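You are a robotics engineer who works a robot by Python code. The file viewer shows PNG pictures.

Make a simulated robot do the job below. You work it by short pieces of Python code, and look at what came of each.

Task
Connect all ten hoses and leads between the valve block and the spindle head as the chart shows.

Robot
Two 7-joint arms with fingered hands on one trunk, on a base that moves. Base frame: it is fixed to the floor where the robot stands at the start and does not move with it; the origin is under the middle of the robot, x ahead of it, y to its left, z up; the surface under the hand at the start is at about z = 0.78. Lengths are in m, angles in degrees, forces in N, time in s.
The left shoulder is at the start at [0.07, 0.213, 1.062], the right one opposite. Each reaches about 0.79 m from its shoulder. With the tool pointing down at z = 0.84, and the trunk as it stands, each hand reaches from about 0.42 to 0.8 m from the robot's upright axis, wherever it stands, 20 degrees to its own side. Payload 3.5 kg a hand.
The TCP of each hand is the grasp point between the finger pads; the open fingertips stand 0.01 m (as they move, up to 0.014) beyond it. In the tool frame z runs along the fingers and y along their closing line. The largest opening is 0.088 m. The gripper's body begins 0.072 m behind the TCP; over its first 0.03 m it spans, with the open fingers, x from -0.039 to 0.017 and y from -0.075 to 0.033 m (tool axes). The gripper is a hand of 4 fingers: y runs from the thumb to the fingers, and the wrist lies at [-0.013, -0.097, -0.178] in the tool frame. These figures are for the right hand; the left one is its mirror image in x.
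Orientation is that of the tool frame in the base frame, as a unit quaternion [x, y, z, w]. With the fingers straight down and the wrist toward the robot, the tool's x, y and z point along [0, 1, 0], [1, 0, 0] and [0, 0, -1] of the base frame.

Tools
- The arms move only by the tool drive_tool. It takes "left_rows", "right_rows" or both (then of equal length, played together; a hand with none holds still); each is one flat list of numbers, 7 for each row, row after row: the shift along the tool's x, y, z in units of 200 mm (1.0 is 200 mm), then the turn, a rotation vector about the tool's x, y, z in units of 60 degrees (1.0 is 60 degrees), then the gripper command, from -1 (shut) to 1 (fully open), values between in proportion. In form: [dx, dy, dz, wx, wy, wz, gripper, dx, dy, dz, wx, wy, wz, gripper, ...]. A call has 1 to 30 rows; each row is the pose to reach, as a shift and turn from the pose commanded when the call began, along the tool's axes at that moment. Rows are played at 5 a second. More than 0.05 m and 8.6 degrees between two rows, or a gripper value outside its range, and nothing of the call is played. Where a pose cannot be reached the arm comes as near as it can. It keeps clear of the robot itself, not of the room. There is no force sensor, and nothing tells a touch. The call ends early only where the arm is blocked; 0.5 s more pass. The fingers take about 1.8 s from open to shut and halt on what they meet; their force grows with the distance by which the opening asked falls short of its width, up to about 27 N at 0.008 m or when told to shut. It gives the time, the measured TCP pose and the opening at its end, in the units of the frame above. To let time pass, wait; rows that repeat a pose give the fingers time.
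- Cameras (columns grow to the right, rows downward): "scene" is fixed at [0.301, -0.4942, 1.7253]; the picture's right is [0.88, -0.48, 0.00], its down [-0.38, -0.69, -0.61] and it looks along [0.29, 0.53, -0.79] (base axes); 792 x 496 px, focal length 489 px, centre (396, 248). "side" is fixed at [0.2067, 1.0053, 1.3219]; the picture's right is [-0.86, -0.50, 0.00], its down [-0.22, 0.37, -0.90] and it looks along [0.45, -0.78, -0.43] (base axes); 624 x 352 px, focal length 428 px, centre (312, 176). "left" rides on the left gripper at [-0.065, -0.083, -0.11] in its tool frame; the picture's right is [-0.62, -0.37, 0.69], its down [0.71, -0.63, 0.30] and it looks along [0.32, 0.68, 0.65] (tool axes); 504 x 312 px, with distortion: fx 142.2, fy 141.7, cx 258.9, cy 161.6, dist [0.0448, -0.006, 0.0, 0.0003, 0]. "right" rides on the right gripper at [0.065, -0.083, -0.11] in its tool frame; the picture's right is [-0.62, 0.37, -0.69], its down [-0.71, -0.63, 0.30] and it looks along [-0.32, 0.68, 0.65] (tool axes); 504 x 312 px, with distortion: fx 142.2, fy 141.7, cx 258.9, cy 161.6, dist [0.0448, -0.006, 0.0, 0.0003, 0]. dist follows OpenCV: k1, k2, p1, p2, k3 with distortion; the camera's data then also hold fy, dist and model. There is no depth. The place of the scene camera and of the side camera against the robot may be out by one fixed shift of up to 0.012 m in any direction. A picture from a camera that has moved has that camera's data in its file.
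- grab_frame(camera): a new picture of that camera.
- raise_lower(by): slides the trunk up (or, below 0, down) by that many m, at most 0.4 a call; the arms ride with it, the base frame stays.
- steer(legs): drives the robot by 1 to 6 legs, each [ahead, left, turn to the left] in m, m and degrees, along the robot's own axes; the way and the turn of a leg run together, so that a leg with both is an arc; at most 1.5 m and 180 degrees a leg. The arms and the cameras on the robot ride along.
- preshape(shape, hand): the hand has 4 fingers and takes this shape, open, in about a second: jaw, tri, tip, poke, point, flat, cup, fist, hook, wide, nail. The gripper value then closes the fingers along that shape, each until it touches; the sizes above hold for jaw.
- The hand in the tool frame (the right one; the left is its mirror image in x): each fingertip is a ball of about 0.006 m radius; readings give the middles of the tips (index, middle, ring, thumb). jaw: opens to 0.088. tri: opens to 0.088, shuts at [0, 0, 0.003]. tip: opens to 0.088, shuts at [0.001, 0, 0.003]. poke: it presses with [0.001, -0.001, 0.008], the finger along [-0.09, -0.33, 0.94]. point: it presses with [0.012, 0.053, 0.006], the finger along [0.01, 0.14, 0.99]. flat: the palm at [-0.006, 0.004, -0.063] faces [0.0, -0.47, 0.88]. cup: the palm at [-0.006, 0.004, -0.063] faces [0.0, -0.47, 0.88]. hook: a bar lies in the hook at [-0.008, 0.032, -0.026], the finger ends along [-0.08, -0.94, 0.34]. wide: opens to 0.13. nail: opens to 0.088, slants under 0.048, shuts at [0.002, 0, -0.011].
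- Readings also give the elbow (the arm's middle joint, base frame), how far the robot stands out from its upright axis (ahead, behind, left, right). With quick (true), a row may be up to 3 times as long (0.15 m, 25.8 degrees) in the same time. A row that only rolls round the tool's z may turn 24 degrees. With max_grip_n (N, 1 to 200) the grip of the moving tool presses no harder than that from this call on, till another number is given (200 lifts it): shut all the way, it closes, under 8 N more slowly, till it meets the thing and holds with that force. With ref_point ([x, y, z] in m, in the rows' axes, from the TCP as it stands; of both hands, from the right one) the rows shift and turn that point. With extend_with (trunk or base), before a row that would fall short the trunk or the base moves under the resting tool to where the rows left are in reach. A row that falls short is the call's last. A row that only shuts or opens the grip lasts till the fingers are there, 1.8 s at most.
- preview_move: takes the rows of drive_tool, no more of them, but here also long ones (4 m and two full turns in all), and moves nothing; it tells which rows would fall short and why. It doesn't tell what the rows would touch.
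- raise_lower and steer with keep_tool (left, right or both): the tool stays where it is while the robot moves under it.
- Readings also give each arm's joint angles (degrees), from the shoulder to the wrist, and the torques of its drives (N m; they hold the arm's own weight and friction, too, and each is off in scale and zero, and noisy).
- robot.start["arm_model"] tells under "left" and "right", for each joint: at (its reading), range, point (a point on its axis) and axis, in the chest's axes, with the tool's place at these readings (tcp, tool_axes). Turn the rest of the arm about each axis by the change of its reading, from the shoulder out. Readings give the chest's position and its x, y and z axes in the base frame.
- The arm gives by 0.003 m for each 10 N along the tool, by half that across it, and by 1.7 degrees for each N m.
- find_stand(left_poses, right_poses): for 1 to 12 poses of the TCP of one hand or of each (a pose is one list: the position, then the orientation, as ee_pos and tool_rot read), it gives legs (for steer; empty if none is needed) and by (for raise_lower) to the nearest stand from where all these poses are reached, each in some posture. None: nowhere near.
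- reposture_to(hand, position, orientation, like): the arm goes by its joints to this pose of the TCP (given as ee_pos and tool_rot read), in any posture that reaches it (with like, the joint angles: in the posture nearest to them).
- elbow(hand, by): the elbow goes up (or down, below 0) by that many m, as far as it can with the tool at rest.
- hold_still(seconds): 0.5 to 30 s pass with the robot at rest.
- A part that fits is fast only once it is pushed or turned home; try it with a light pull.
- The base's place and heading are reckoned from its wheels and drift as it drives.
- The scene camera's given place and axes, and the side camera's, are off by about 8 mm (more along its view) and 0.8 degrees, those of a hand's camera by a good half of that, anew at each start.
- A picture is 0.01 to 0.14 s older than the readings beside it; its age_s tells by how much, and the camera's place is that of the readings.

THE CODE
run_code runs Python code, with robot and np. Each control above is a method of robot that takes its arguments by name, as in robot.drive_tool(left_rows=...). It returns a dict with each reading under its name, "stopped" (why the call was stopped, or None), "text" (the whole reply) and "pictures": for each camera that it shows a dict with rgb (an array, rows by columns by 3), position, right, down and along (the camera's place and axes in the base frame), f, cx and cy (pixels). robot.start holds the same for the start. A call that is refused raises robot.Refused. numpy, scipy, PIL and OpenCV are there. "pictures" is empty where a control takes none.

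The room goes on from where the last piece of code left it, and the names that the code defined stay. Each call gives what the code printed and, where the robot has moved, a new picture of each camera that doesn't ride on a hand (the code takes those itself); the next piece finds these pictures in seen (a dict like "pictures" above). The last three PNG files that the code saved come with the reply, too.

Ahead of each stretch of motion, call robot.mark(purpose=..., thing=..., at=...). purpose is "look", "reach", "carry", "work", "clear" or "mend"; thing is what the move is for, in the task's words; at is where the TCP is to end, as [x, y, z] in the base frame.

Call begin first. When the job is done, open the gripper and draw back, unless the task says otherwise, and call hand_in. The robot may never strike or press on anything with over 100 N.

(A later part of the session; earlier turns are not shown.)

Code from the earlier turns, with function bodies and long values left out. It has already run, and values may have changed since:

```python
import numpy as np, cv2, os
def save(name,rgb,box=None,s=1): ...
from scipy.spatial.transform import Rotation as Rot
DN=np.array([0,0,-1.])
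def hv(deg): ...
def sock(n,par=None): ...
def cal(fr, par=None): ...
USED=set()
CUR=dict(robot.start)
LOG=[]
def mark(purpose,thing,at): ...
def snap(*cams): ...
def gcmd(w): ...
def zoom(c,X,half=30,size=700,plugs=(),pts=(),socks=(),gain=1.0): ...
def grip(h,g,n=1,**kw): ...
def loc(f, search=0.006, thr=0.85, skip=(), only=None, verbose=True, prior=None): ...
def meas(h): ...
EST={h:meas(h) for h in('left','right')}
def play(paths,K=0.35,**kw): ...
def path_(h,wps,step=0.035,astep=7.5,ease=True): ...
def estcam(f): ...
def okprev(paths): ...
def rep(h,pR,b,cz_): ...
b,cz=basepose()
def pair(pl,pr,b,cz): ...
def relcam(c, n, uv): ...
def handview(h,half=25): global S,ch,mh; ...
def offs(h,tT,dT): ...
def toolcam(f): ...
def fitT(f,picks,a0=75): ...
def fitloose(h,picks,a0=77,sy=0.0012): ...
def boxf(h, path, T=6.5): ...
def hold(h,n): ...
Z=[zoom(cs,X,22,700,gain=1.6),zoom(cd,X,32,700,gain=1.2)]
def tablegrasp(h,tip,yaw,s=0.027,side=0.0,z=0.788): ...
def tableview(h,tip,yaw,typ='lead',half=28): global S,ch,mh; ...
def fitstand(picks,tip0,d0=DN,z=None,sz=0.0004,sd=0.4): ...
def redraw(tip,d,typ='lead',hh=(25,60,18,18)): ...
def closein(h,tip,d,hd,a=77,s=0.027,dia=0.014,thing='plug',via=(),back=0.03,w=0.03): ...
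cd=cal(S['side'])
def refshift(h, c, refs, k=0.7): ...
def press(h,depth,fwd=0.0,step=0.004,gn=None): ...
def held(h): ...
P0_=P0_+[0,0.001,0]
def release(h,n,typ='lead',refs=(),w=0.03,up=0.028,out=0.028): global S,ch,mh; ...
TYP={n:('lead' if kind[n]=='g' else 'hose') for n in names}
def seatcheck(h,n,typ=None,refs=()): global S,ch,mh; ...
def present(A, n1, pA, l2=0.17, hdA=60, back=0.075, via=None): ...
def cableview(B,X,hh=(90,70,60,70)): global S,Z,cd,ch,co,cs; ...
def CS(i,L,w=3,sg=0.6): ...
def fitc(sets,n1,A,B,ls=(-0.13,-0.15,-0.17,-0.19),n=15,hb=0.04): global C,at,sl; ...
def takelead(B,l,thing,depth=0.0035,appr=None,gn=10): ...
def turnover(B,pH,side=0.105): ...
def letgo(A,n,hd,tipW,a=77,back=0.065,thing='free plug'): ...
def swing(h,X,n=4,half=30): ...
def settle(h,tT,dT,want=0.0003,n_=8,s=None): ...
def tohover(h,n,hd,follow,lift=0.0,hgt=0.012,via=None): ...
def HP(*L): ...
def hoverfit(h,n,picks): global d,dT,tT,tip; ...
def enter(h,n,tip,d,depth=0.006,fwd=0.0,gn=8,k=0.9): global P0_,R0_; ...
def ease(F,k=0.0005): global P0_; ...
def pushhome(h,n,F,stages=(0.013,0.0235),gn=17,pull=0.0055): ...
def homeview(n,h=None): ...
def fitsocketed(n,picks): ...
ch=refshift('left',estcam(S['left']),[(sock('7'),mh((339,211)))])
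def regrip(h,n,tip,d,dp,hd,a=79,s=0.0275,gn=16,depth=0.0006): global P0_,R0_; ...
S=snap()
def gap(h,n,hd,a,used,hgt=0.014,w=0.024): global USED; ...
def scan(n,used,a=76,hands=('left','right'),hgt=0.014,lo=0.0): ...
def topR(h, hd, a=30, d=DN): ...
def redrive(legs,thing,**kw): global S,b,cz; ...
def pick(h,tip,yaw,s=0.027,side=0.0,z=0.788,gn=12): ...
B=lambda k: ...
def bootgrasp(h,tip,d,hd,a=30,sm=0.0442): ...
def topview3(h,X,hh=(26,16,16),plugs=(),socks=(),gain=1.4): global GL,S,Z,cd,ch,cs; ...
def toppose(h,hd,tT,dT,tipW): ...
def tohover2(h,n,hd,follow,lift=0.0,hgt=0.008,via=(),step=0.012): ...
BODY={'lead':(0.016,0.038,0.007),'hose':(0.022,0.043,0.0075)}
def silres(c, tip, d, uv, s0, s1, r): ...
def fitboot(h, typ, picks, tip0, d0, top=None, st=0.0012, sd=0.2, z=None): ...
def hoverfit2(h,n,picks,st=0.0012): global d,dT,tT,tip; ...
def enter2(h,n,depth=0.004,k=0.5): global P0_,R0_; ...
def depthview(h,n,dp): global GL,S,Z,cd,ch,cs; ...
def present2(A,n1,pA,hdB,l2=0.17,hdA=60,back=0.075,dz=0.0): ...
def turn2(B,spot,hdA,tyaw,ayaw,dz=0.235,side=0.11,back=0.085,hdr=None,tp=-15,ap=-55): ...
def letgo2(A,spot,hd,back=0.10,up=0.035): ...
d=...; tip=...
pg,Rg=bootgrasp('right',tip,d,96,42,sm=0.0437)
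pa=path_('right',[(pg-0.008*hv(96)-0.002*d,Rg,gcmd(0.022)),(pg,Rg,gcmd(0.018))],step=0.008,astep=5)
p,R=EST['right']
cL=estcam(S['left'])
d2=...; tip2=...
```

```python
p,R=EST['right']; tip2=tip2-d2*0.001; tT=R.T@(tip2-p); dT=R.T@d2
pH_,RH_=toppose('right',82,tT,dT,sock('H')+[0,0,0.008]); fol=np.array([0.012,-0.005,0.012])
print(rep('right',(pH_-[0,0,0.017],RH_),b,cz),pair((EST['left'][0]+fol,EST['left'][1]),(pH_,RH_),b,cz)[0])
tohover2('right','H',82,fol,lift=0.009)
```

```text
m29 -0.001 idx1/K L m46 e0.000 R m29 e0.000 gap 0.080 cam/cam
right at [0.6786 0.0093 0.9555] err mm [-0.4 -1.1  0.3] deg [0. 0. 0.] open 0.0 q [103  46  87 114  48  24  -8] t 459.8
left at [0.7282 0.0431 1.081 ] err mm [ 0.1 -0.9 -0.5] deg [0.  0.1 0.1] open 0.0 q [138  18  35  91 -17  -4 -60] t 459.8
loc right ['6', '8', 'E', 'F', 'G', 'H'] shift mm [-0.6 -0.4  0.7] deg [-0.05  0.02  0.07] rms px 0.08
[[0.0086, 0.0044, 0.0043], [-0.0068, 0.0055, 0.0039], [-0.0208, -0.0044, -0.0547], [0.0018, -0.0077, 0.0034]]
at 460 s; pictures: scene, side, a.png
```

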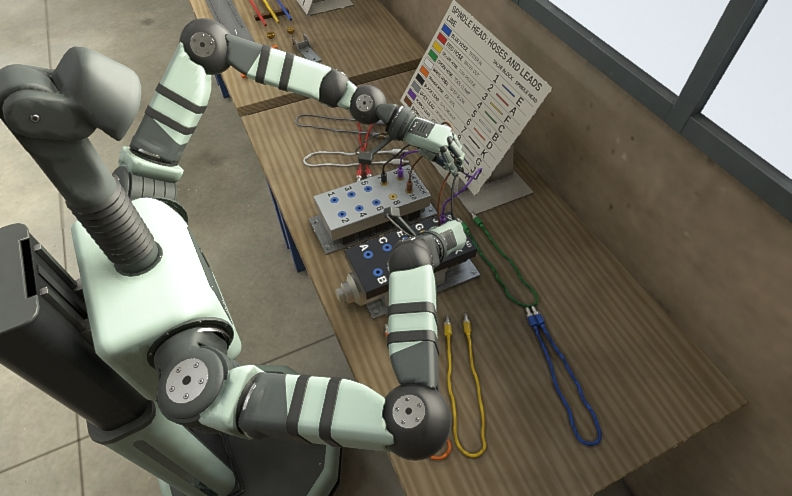

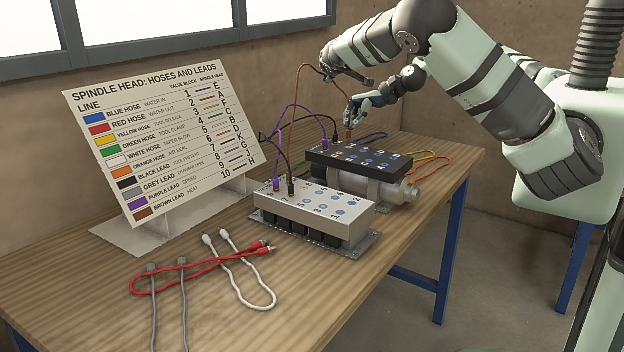

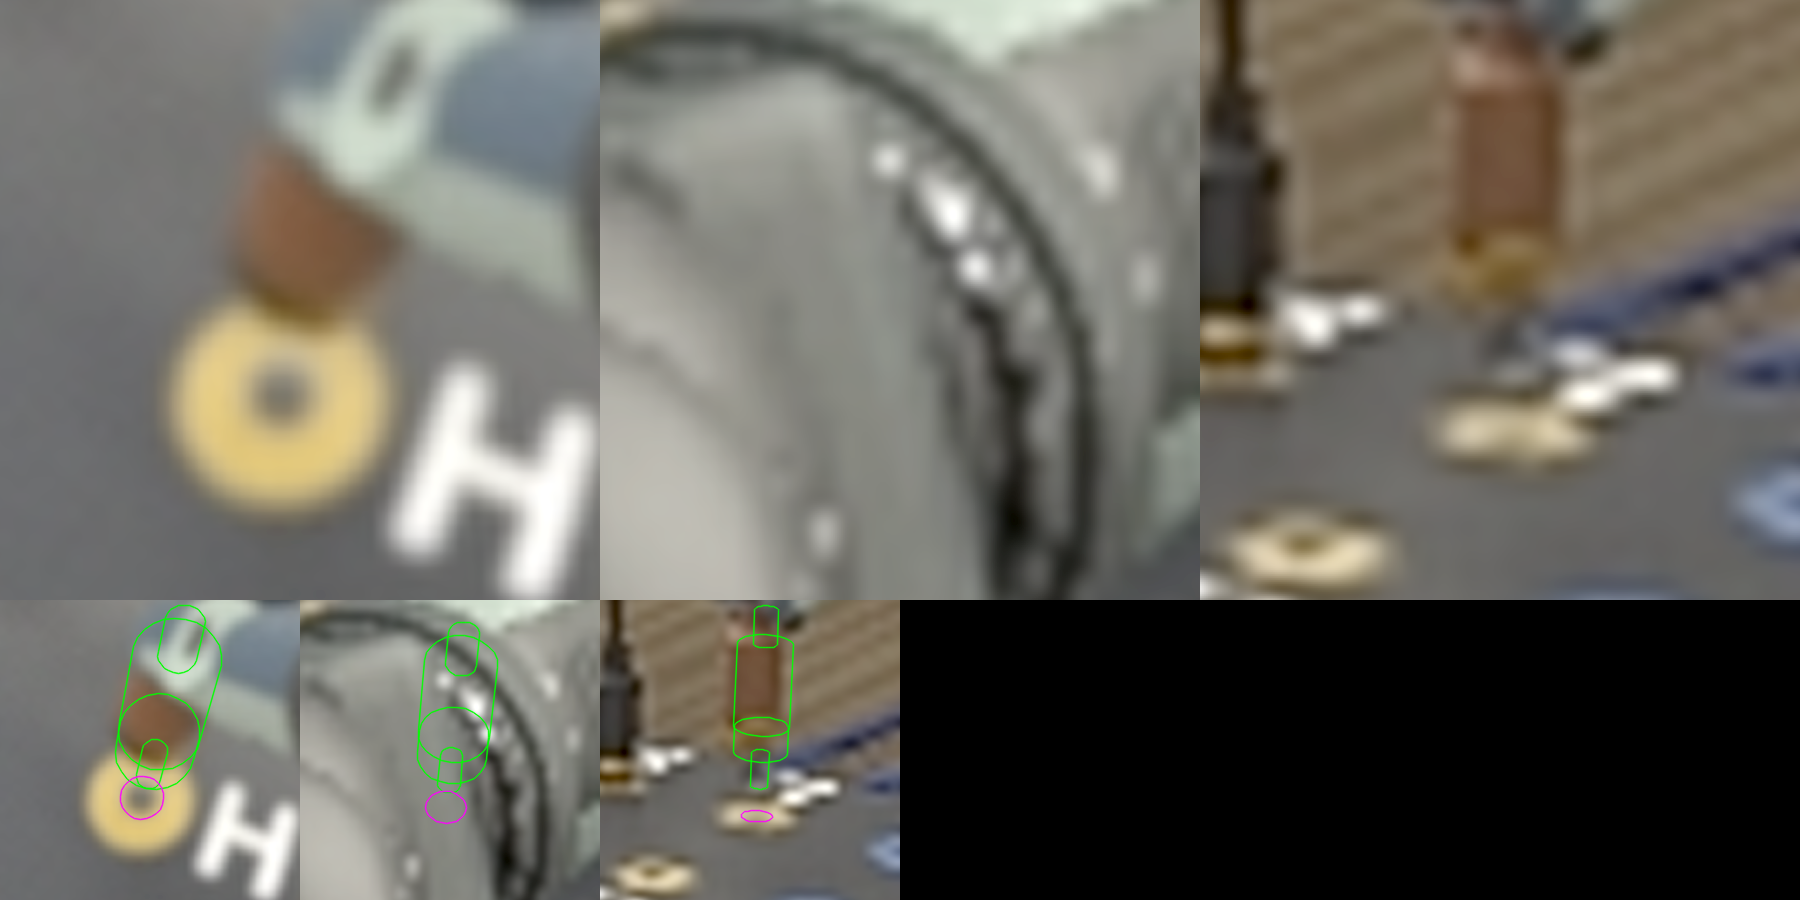

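```python
cd=relcam(cd,'H',Z[2][1]((1513-1200,433)))
hoverfit2('right','H',HP((0,'s',240,215,0.5),(0,'s',238,268,0.5),(0,'s',303,335,0.5),(0,'s',365,308,0.5),(0,'s',398,255,0.5),(0,'s',254,160,0.5),
   (2,'s',1455,100,0.5),(2,'s',1455,215,0.5),(2,'s',1565,100,0.5),(2,'s',1558,215,0.5),(2,0.009,1503,290,0.7),(2,0.0,1503,362,0.8),(2,0.038,1510,62,0.8)),st=0.002)
```

```text
res [ 1.1  0.2 -0.2  0.  -0.2 -0.   1.7 -0.1 -0.3 -0.4  0.7  0.3 -0.9 -1.1  0.6  1.   0.4  0.6  0.5  1.4] sd mm [1.1 1.  0.9] deg [2.8 2.3] d [-0.018  0.018 -1.   ]
offset mm [0.7 0.5 8.4] tipT [-28.2  -8.3  42.1] dT [-0.6  -0.12  0.79]
at 460 s; pictures: a.png
```

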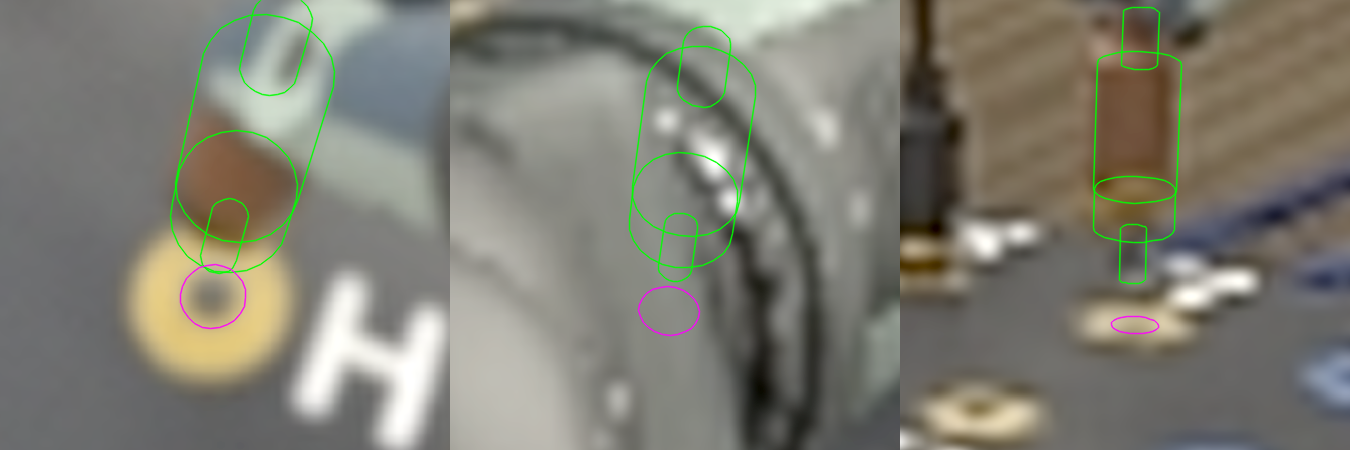

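```python
enter2('right','H')
```

```text
right at [0.6785 0.0099 0.9446] err mm [1.4 0.2 1. ] deg [0.2 0.  0. ] open 0.0 q [102  46  86 114  46  26  -9] t 461.1
force [-1.5 -1.1 -3.7] [[7.6, 5.6, 4.3], [-6.8, 5.5, 3.9], [1.0, -7.2, 2.4]]
loc right ['6', '8', 'E', 'F', 'G'] shift mm [ 0.3 -0.4  2.6] deg [ 0.12 -0.03 -0.06] rms px 0.08
at 461 s; pictures: scene, side, a.png
```

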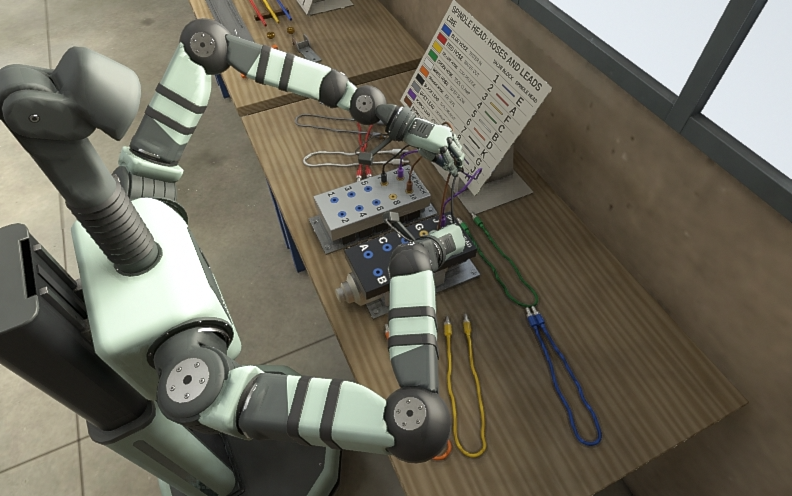

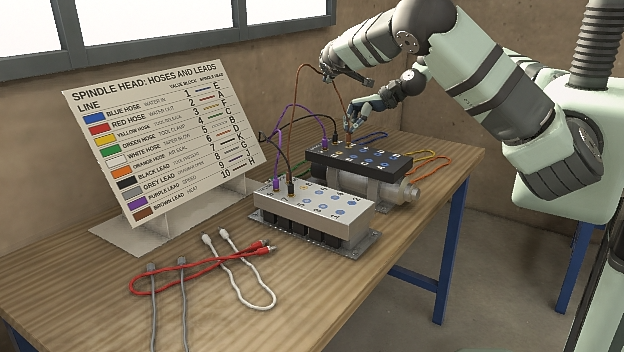

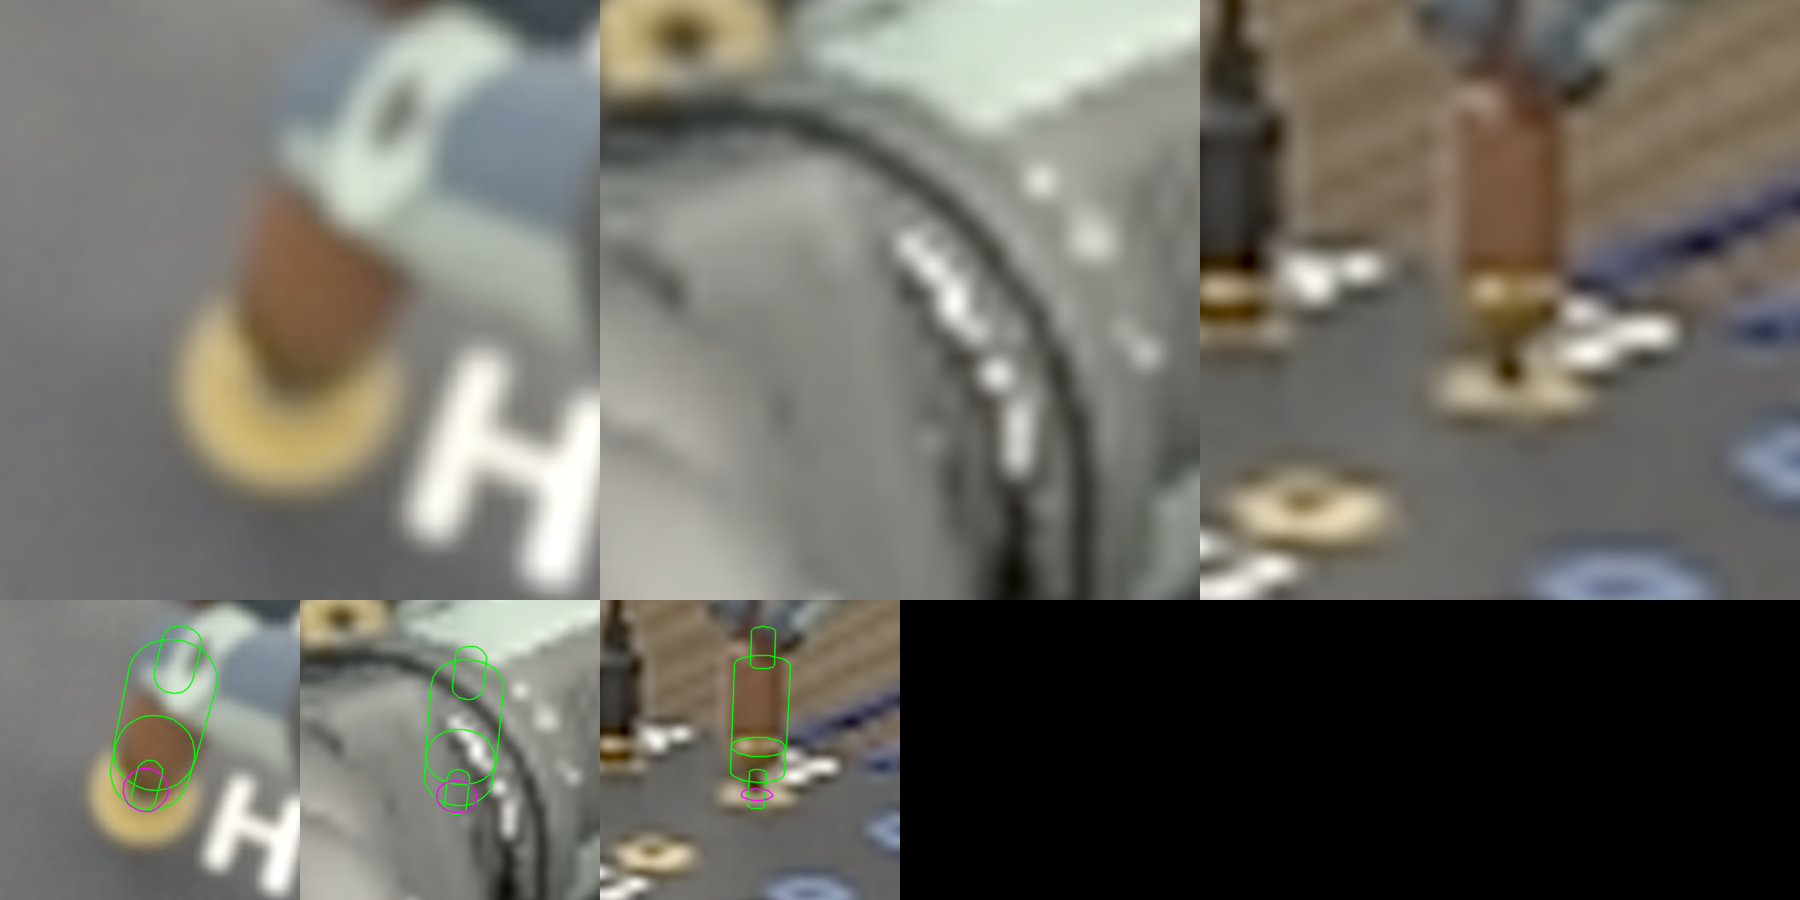

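```python
F,dep=press('right',0.012); ease(F)
if dep[2]>4:
    F,dep=press('right',0.021); ease(F)
depthview('right','H',0.009)
```

```text
cmd 12 force [ -3.1  -0.9 -11. ] depth [-1.9 -0.2  5.7] open 0.0 [[7.6, 5.6, 4.3], [-6.8, 5.5, 3.9], [1.0, -7.2, 2.4]] t 462.1
cmd 21 force [ -3.9  -0.  -21. ] depth [-3.  -0.7  8.1] open 0.0 [[8.3, 5.6, 3.8], [-5.9, 5.7, 2.6], [3.0, -5.9, 1.7]] t 463.1
at 463 s; pictures: scene, side, a.png
```

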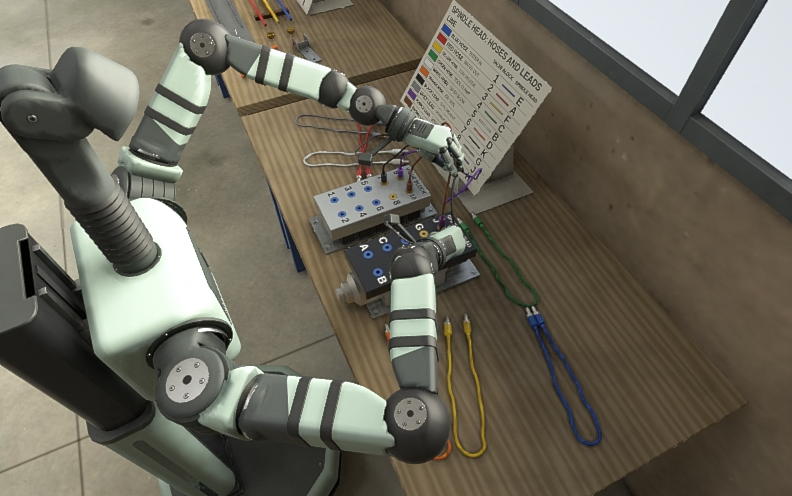

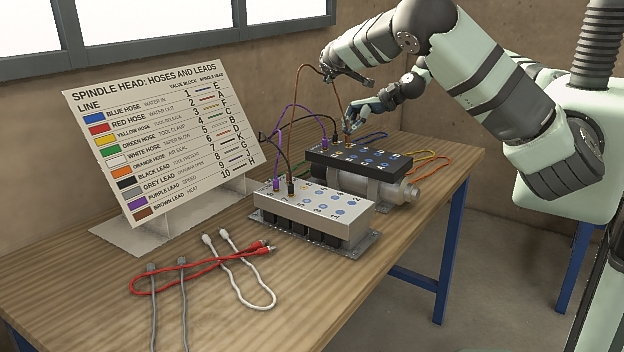

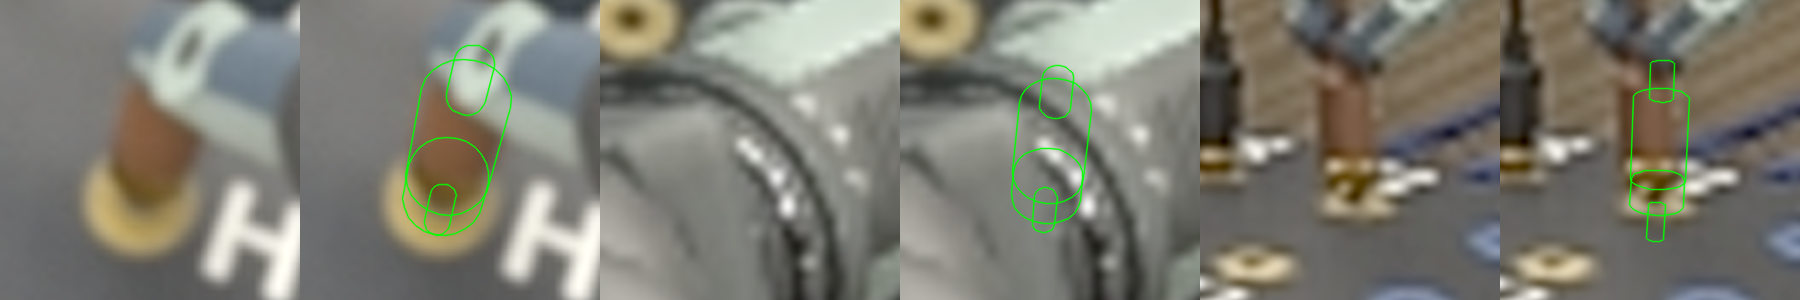

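```python
P0_=P0_+[-0.0055,-0.001,0]
F,dep=press('right',0.021,step=0.002); print(meas('right')[0]+EST['right'][1]@(tT-0.047*dT)-sock('H'))
depthview('right','H',0.009)
```

```text
cmd 21 force [ -5.8  -0.2 -19.7] depth [-3.9  0.6  7.6] open 0.0002 [[8.1, 6.8, 3.6], [-6.3, 7.4, 3.8], [3.0, -5.9, 1.7]] t 463.9
[ 0.0023 -0.0016  0.0394]
at 464 s; pictures: scene, side, a.png
```

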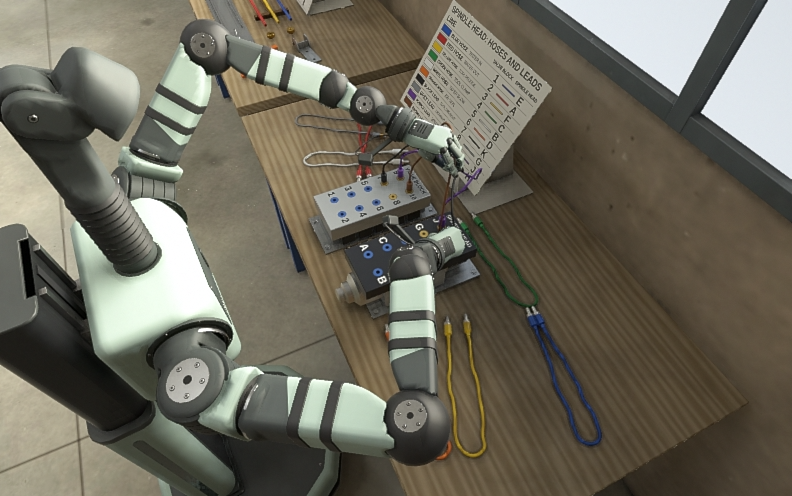

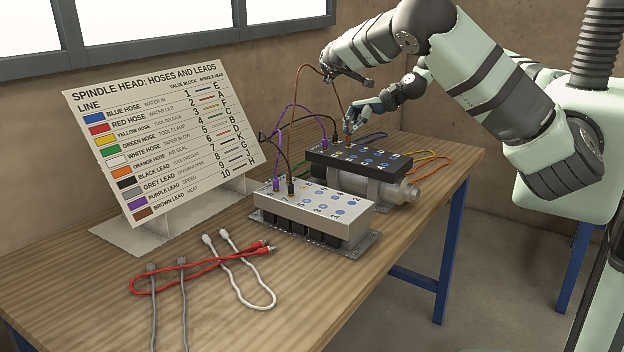

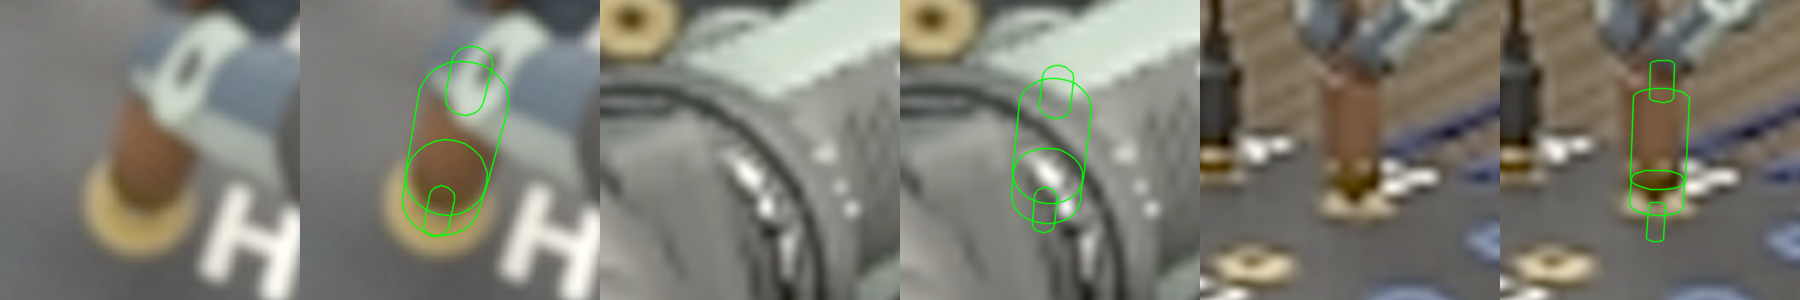

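```python
S=snap(); X=sock('H')+[0,0,0.03]; cd=cal(S['side']); cL=estcam(S['left']); ch=cal(loc(S['right'],thr=0.85,skip=('H',),verbose=False))
save('a.png',np.hstack([zoom(cd,X,30,600,gain=1.4)[0],zoom(cL,X,70,600,gain=1.4)[0],zoom(ch,X,50,600,gain=1.4)[0]]))
save('b.png',np.hstack([zoom(cd,sock('H')+[0.0,0,0.012],12,600,gain=1.4)[0],zoom(cd,sock('K')+[0.0,0,0.012],12,600,gain=1.4)[0],zoom(ch,sock('H')+[0,0,0.008],16,600,gain=1.4)[0]]))
p,R=meas('right'); print(np.degrees(Rot.from_matrix(R@EST['right'][1].T).as_rotvec()), p-EST['right'][0])
T=np.array(CUR['right_fingertips']); print(((p+T@R.T-sock('H'))*1000).round(1))
```

```text
[ 0.8193 -1.0497 -0.3884] [ 0.0039 -0.0006  0.0134]
[[ 11.5   2.5  46.7]
 [ 11.6  -8.7  37.7]
 [-11.7 -52.2  71.4]
 [ -1.5  -0.7  43.4]]
at 464 s; pictures: a.png, b.png
```

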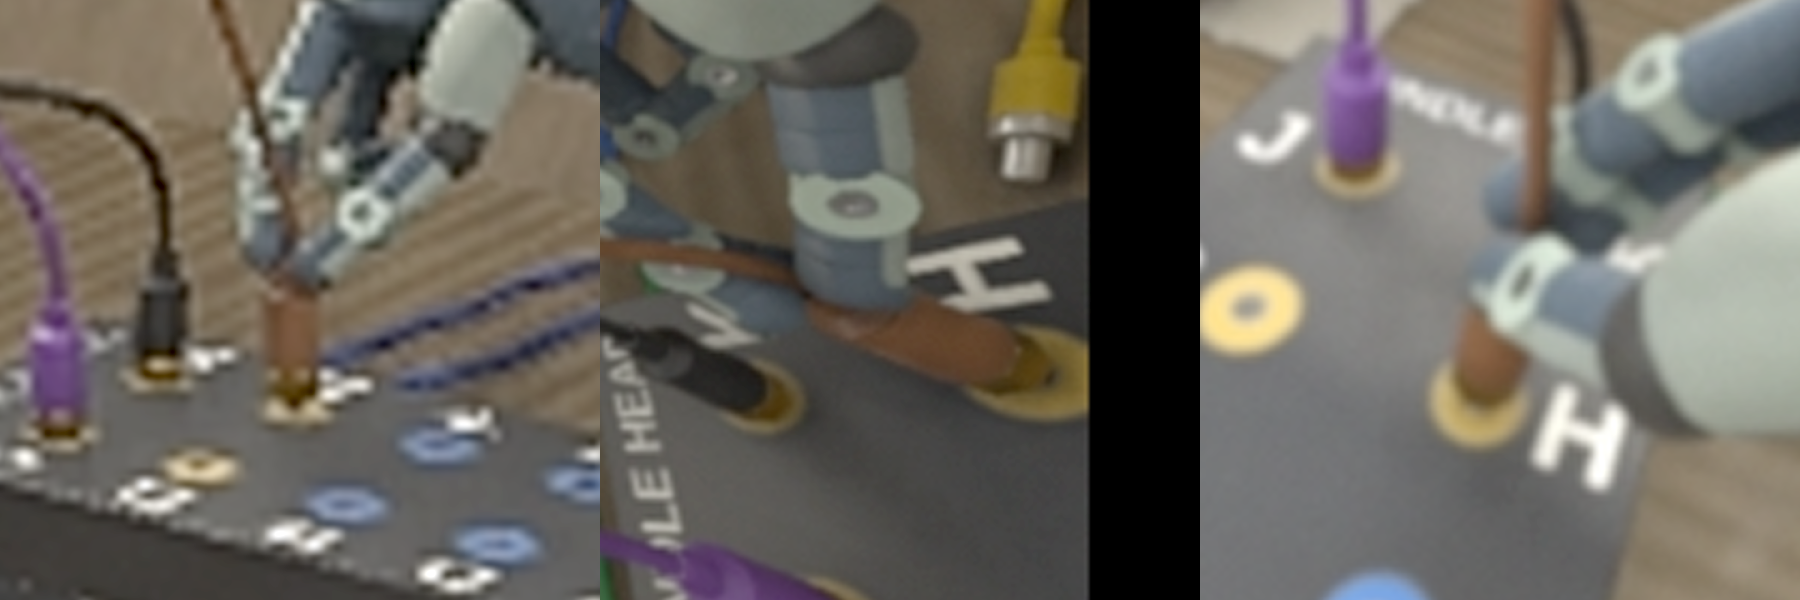

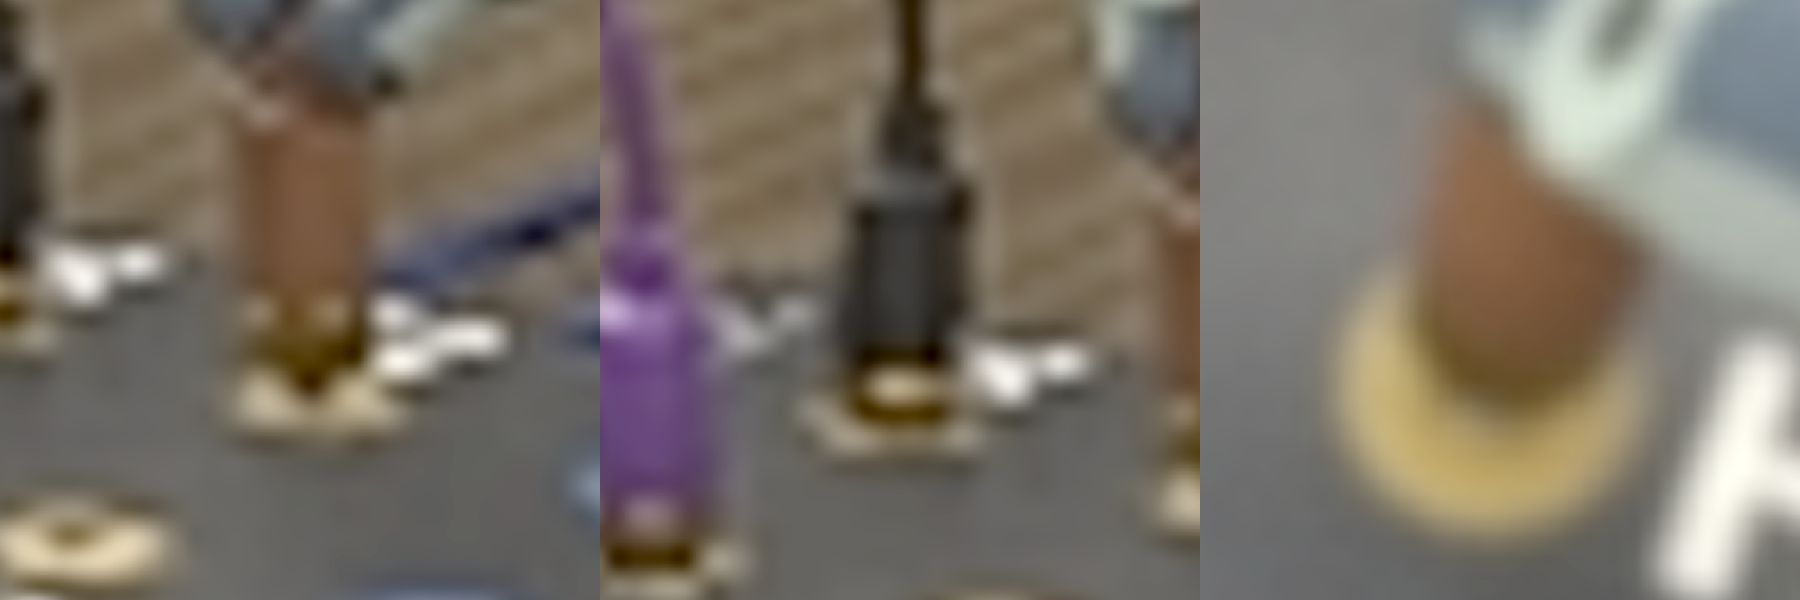

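```python
def fmid(h):
    T=np.array(CUR[h+'_fingertips']); return 0.25*(T[0]+T[1])+0.5*T[3]
M0=np.array([0.00135,-0.0014,0.00375])
def booterr(h,n):
    p,R=meas(h); s_=BODY[TYP[n]][1]+0.009; e=p+R@(tT-s_*dT+fmid(h)-M0)-sock(n); e[2]-=s_; return e
def press2(h,n,depth,k=0.8,step=0.004,gn=None):
    global P0_
    e=booterr(h,n); P0_=P0_-np.clip(k*e*[1,1,0],-0.003,0.003)
    F,dep=press(h,depth,step=step,gn=gn); e=booterr(h,n); print('   boot off / tip depth mm',(e*1000).round(1)); return F,e
print(booterr('right','H')*1000)
P0_=P0_+[-0.0012,0.0012,0]; F,dep=press('right',0.008); print(booterr('right','H')*1000)
F,e=press2('right','H',0.014)
depthview('right','H',0.009)
```

```text
[ 4.1793 -2.0129 -6.1406]
cmd 8 force [-5.7 -2.4 -2.5] depth [-1.7  0.   6.8] open 0.0003 [[8.0, 5.9, 4.2], [-6.3, 7.4, 3.8], [3.0, -5.9, 1.7]] t 465.2
[ 0.5141 -0.1015 -5.5098]
cmd 14 force [ -4.8  -0.4 -12.3] depth [-2.6 -0.   6.7] open 0.0004 [[8.0, 5.9, 4.2], [-6.3, 7.4, 3.8], [3.0, -5.9, 1.7]] t 465.7
   boot off / tip depth mm [ 1.1  0.  -5.4]
at 466 s; pictures: scene, side, a.png
```

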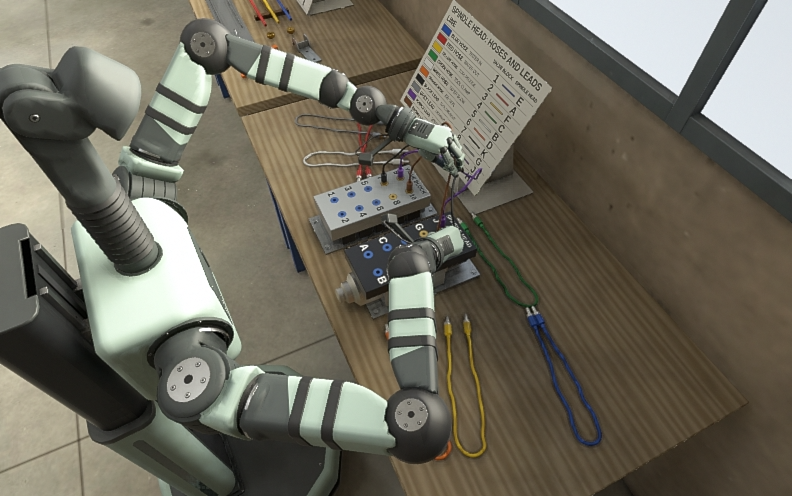

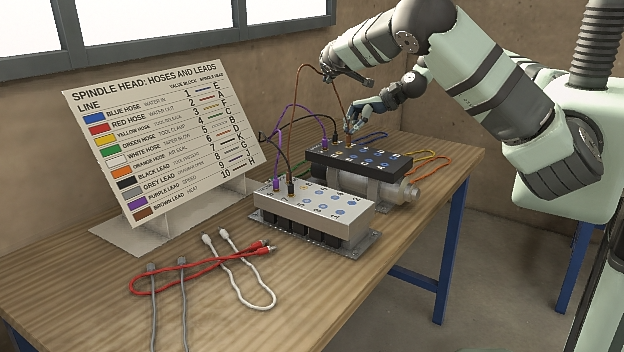

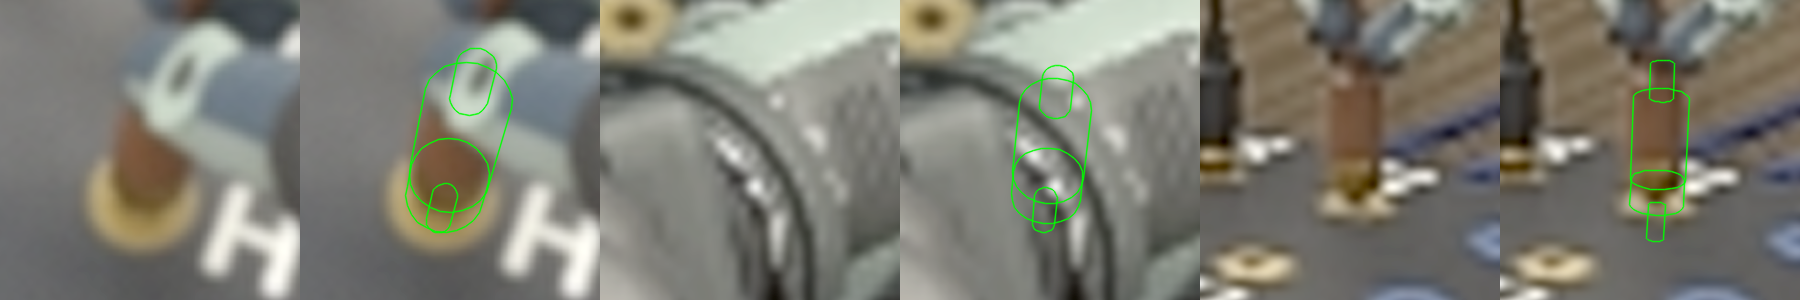

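```python
P0_=P0_+[-0.001,-0.0012,0]
F,e=press2('right','H',0.021)
if e[2]>-0.008: F,e=press2('right','H',0.026)
depthview('right','H',0.009)
```

```text
cmd 21 force [ -7.3  -0.7 -19.5] depth [-4.   0.7  7.9] open 0.0004 [[8.0, 5.9, 4.2], [-6.3, 7.4, 3.8], [3.0, -5.9, 1.7]] t 466.4
   boot off / tip depth mm [ 0.6 -1.9 -6.6]
cmd 26 force [ -9.   -1.3 -20.4] depth [-4.5  1.1 12.8] open 0.0005 [[8.4, 6.9, 4.2], [-6.3, 7.4, 3.8], [3.0, -5.9, 1.7]] t 467.3
   boot off / tip depth mm [  0.9  -0.8 -11.4]
at 467 s; pictures: scene, side, a.png
```

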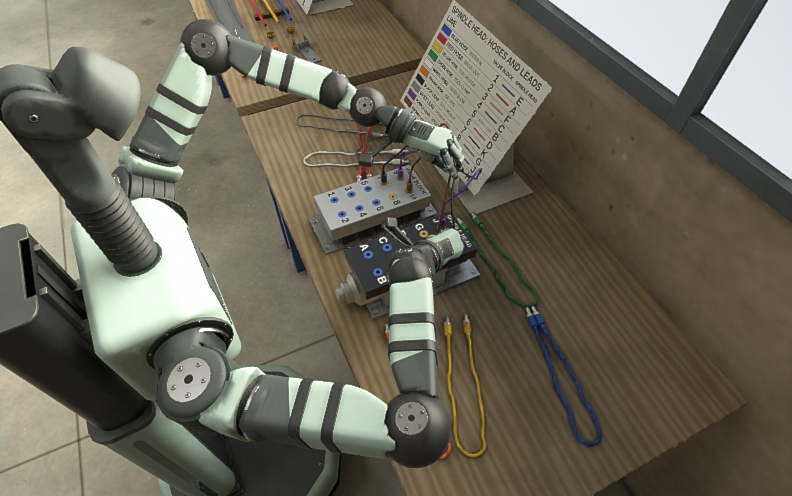

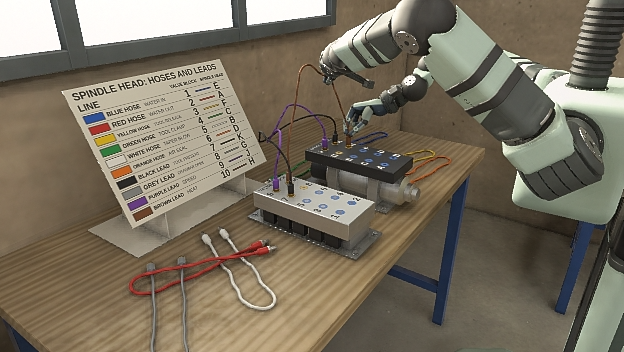

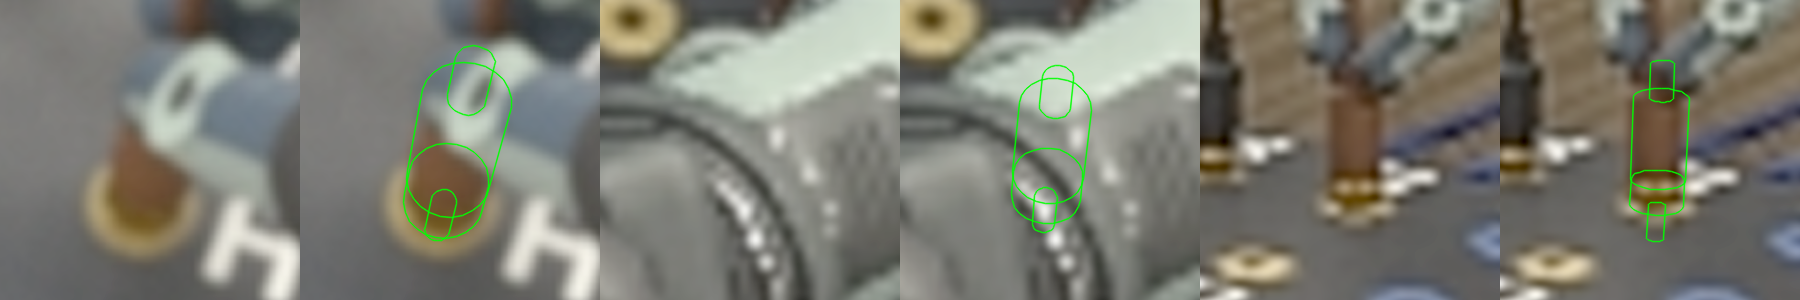

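```python
P0_=P0_+[0.004,0,0]
F,dep=press('right',0.006,step=0.007); print(booterr('right','H')*1000)
grip('right',gcmd(0.022)); USED.add('H')
depthview('right','H',0.009)
S=snap(); cd=cal(S['side']); cs=cal(S['scene'])
save('b.png',np.hstack([zoom(cd,np.array([0.75,0.52,0.785]),90,900,gain=1.3)[0],zoom(cs,np.array([0.74,0.52,0.785]),50,900,gain=1.3)[0]]))
```

```text
cmd 6 force [-3.5 -1.5  2.5] depth [-1.2 -0.3  8.8] open 0.0001 [[7.6, 6.3, 4.4], [-6.4, 6.2, 3.3], [3.0, -5.9, 1.7]] t 468.2
[ 1.0855  0.4209 -7.5857]
right open 0.0225 tips [[0.0072, 0.0166, 0.0035], [0.0002, -0.0183, 0.0017]] t 470.1
at 470 s; pictures: scene, side, a.png, b.png
```

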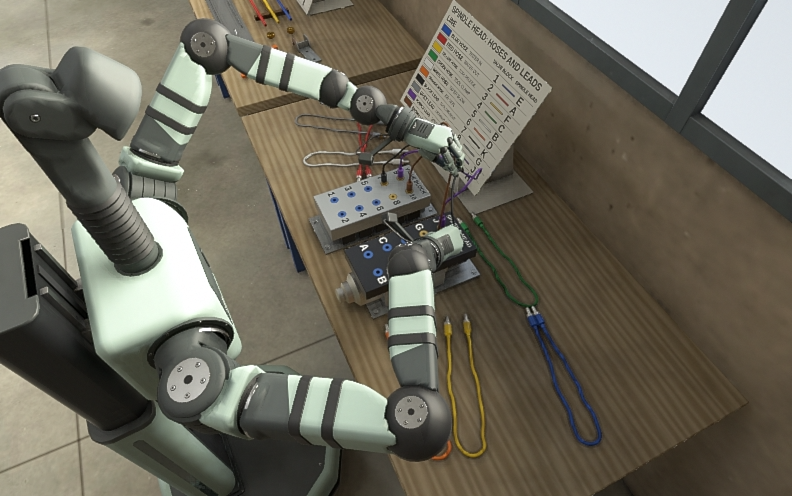

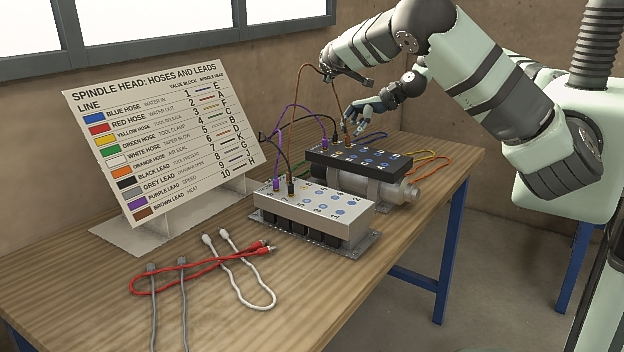

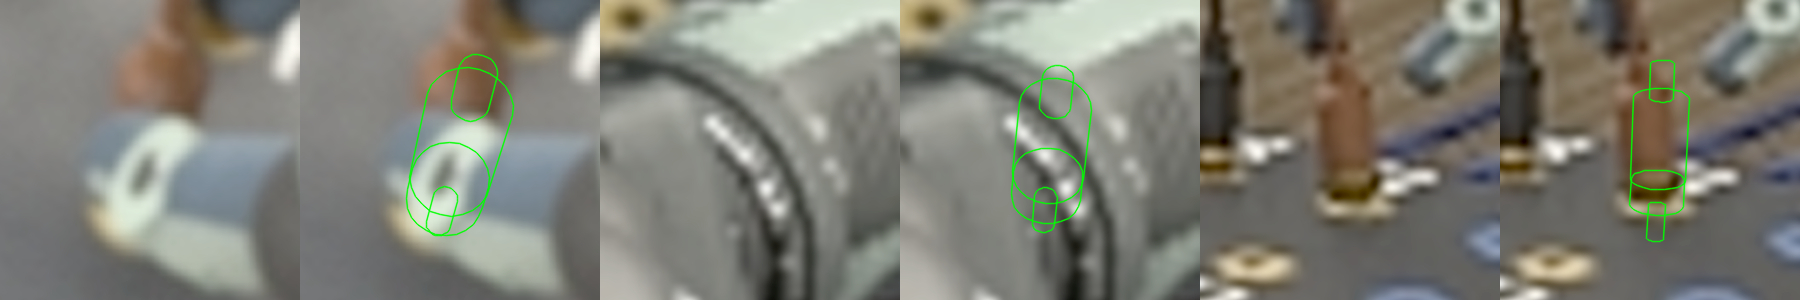

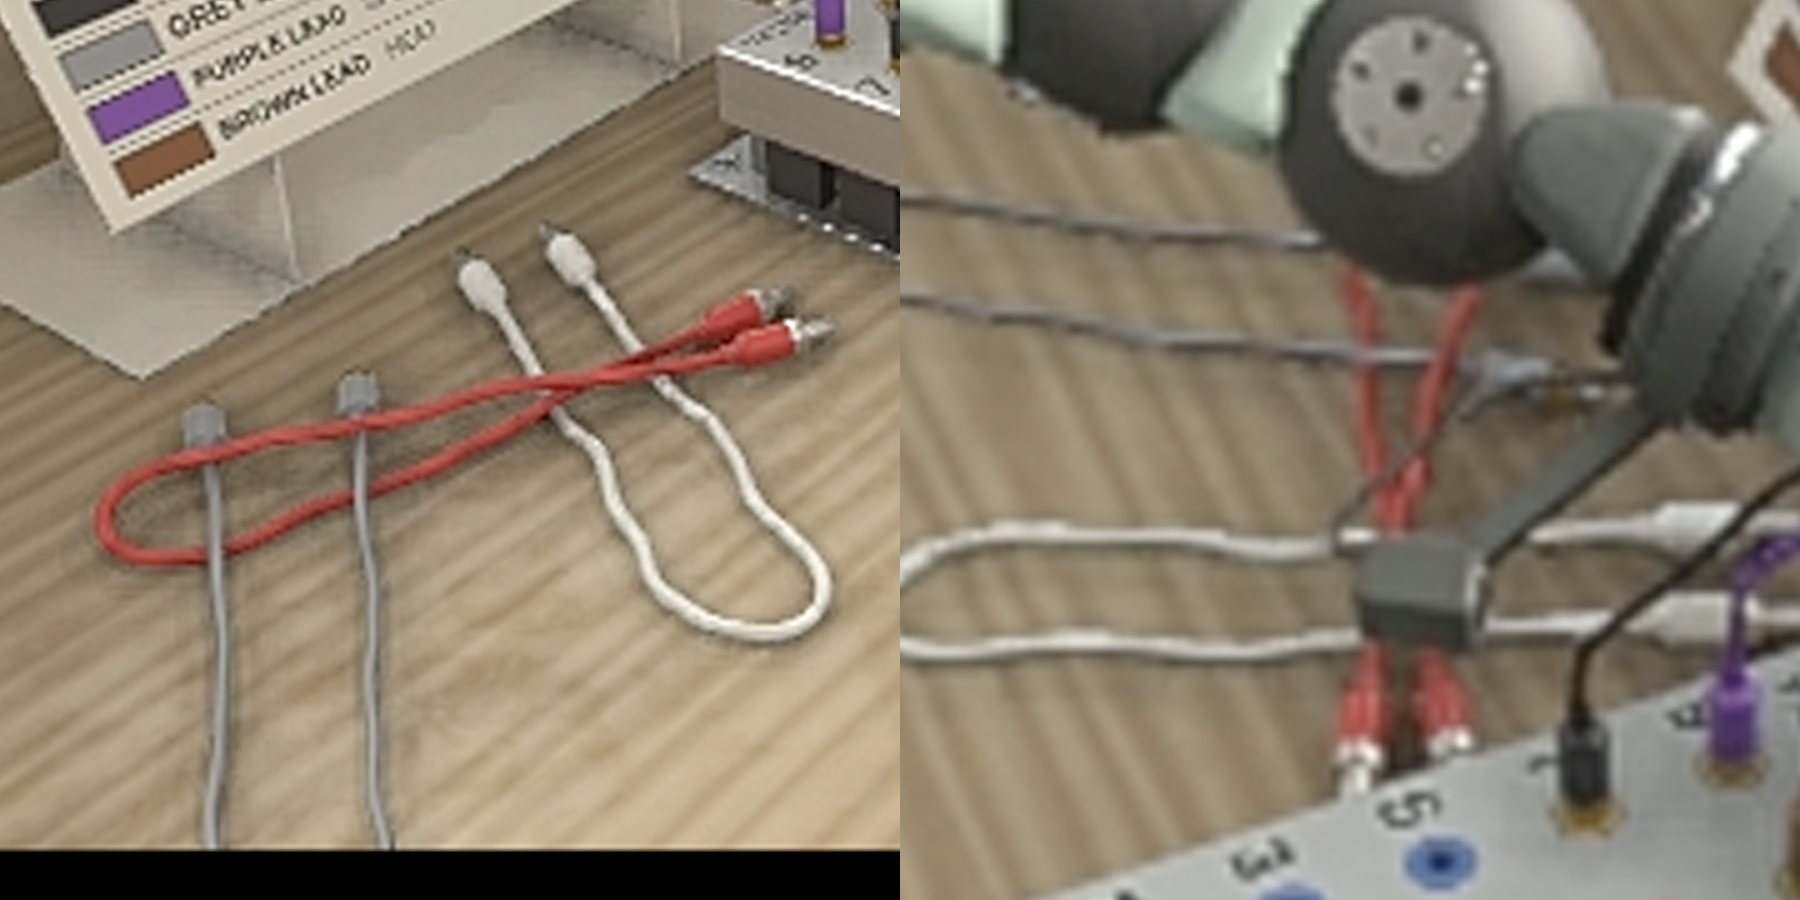

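```python
cL=estcam(S['left']); ch=cal(loc(S['right'],thr=0.85,skip=('H',),verbose=False))
save('a.png',np.hstack([zoom(cd,sock(n)+[0.0,0,0.014],12,450,gain=1.4)[0] for n in('H','K','J','10')]))
X=sock('H')+[0,0,0.02]
save('b.png',np.hstack([zoom(cL,X,45,600,gain=1.6)[0],zoom(cL,X,45,600,gain=1.6,plugs=[(sock(n)-[0,0,0.009],DN,'lead') for n in 'HK'])[0],zoom(ch,X,30,600,gain=1.4,plugs=[(sock(n)-[0,0,0.009],DN,'lead') for n in 'H'])[0]]))
```

```text
at 470 s; pictures: a.png, b.png
```

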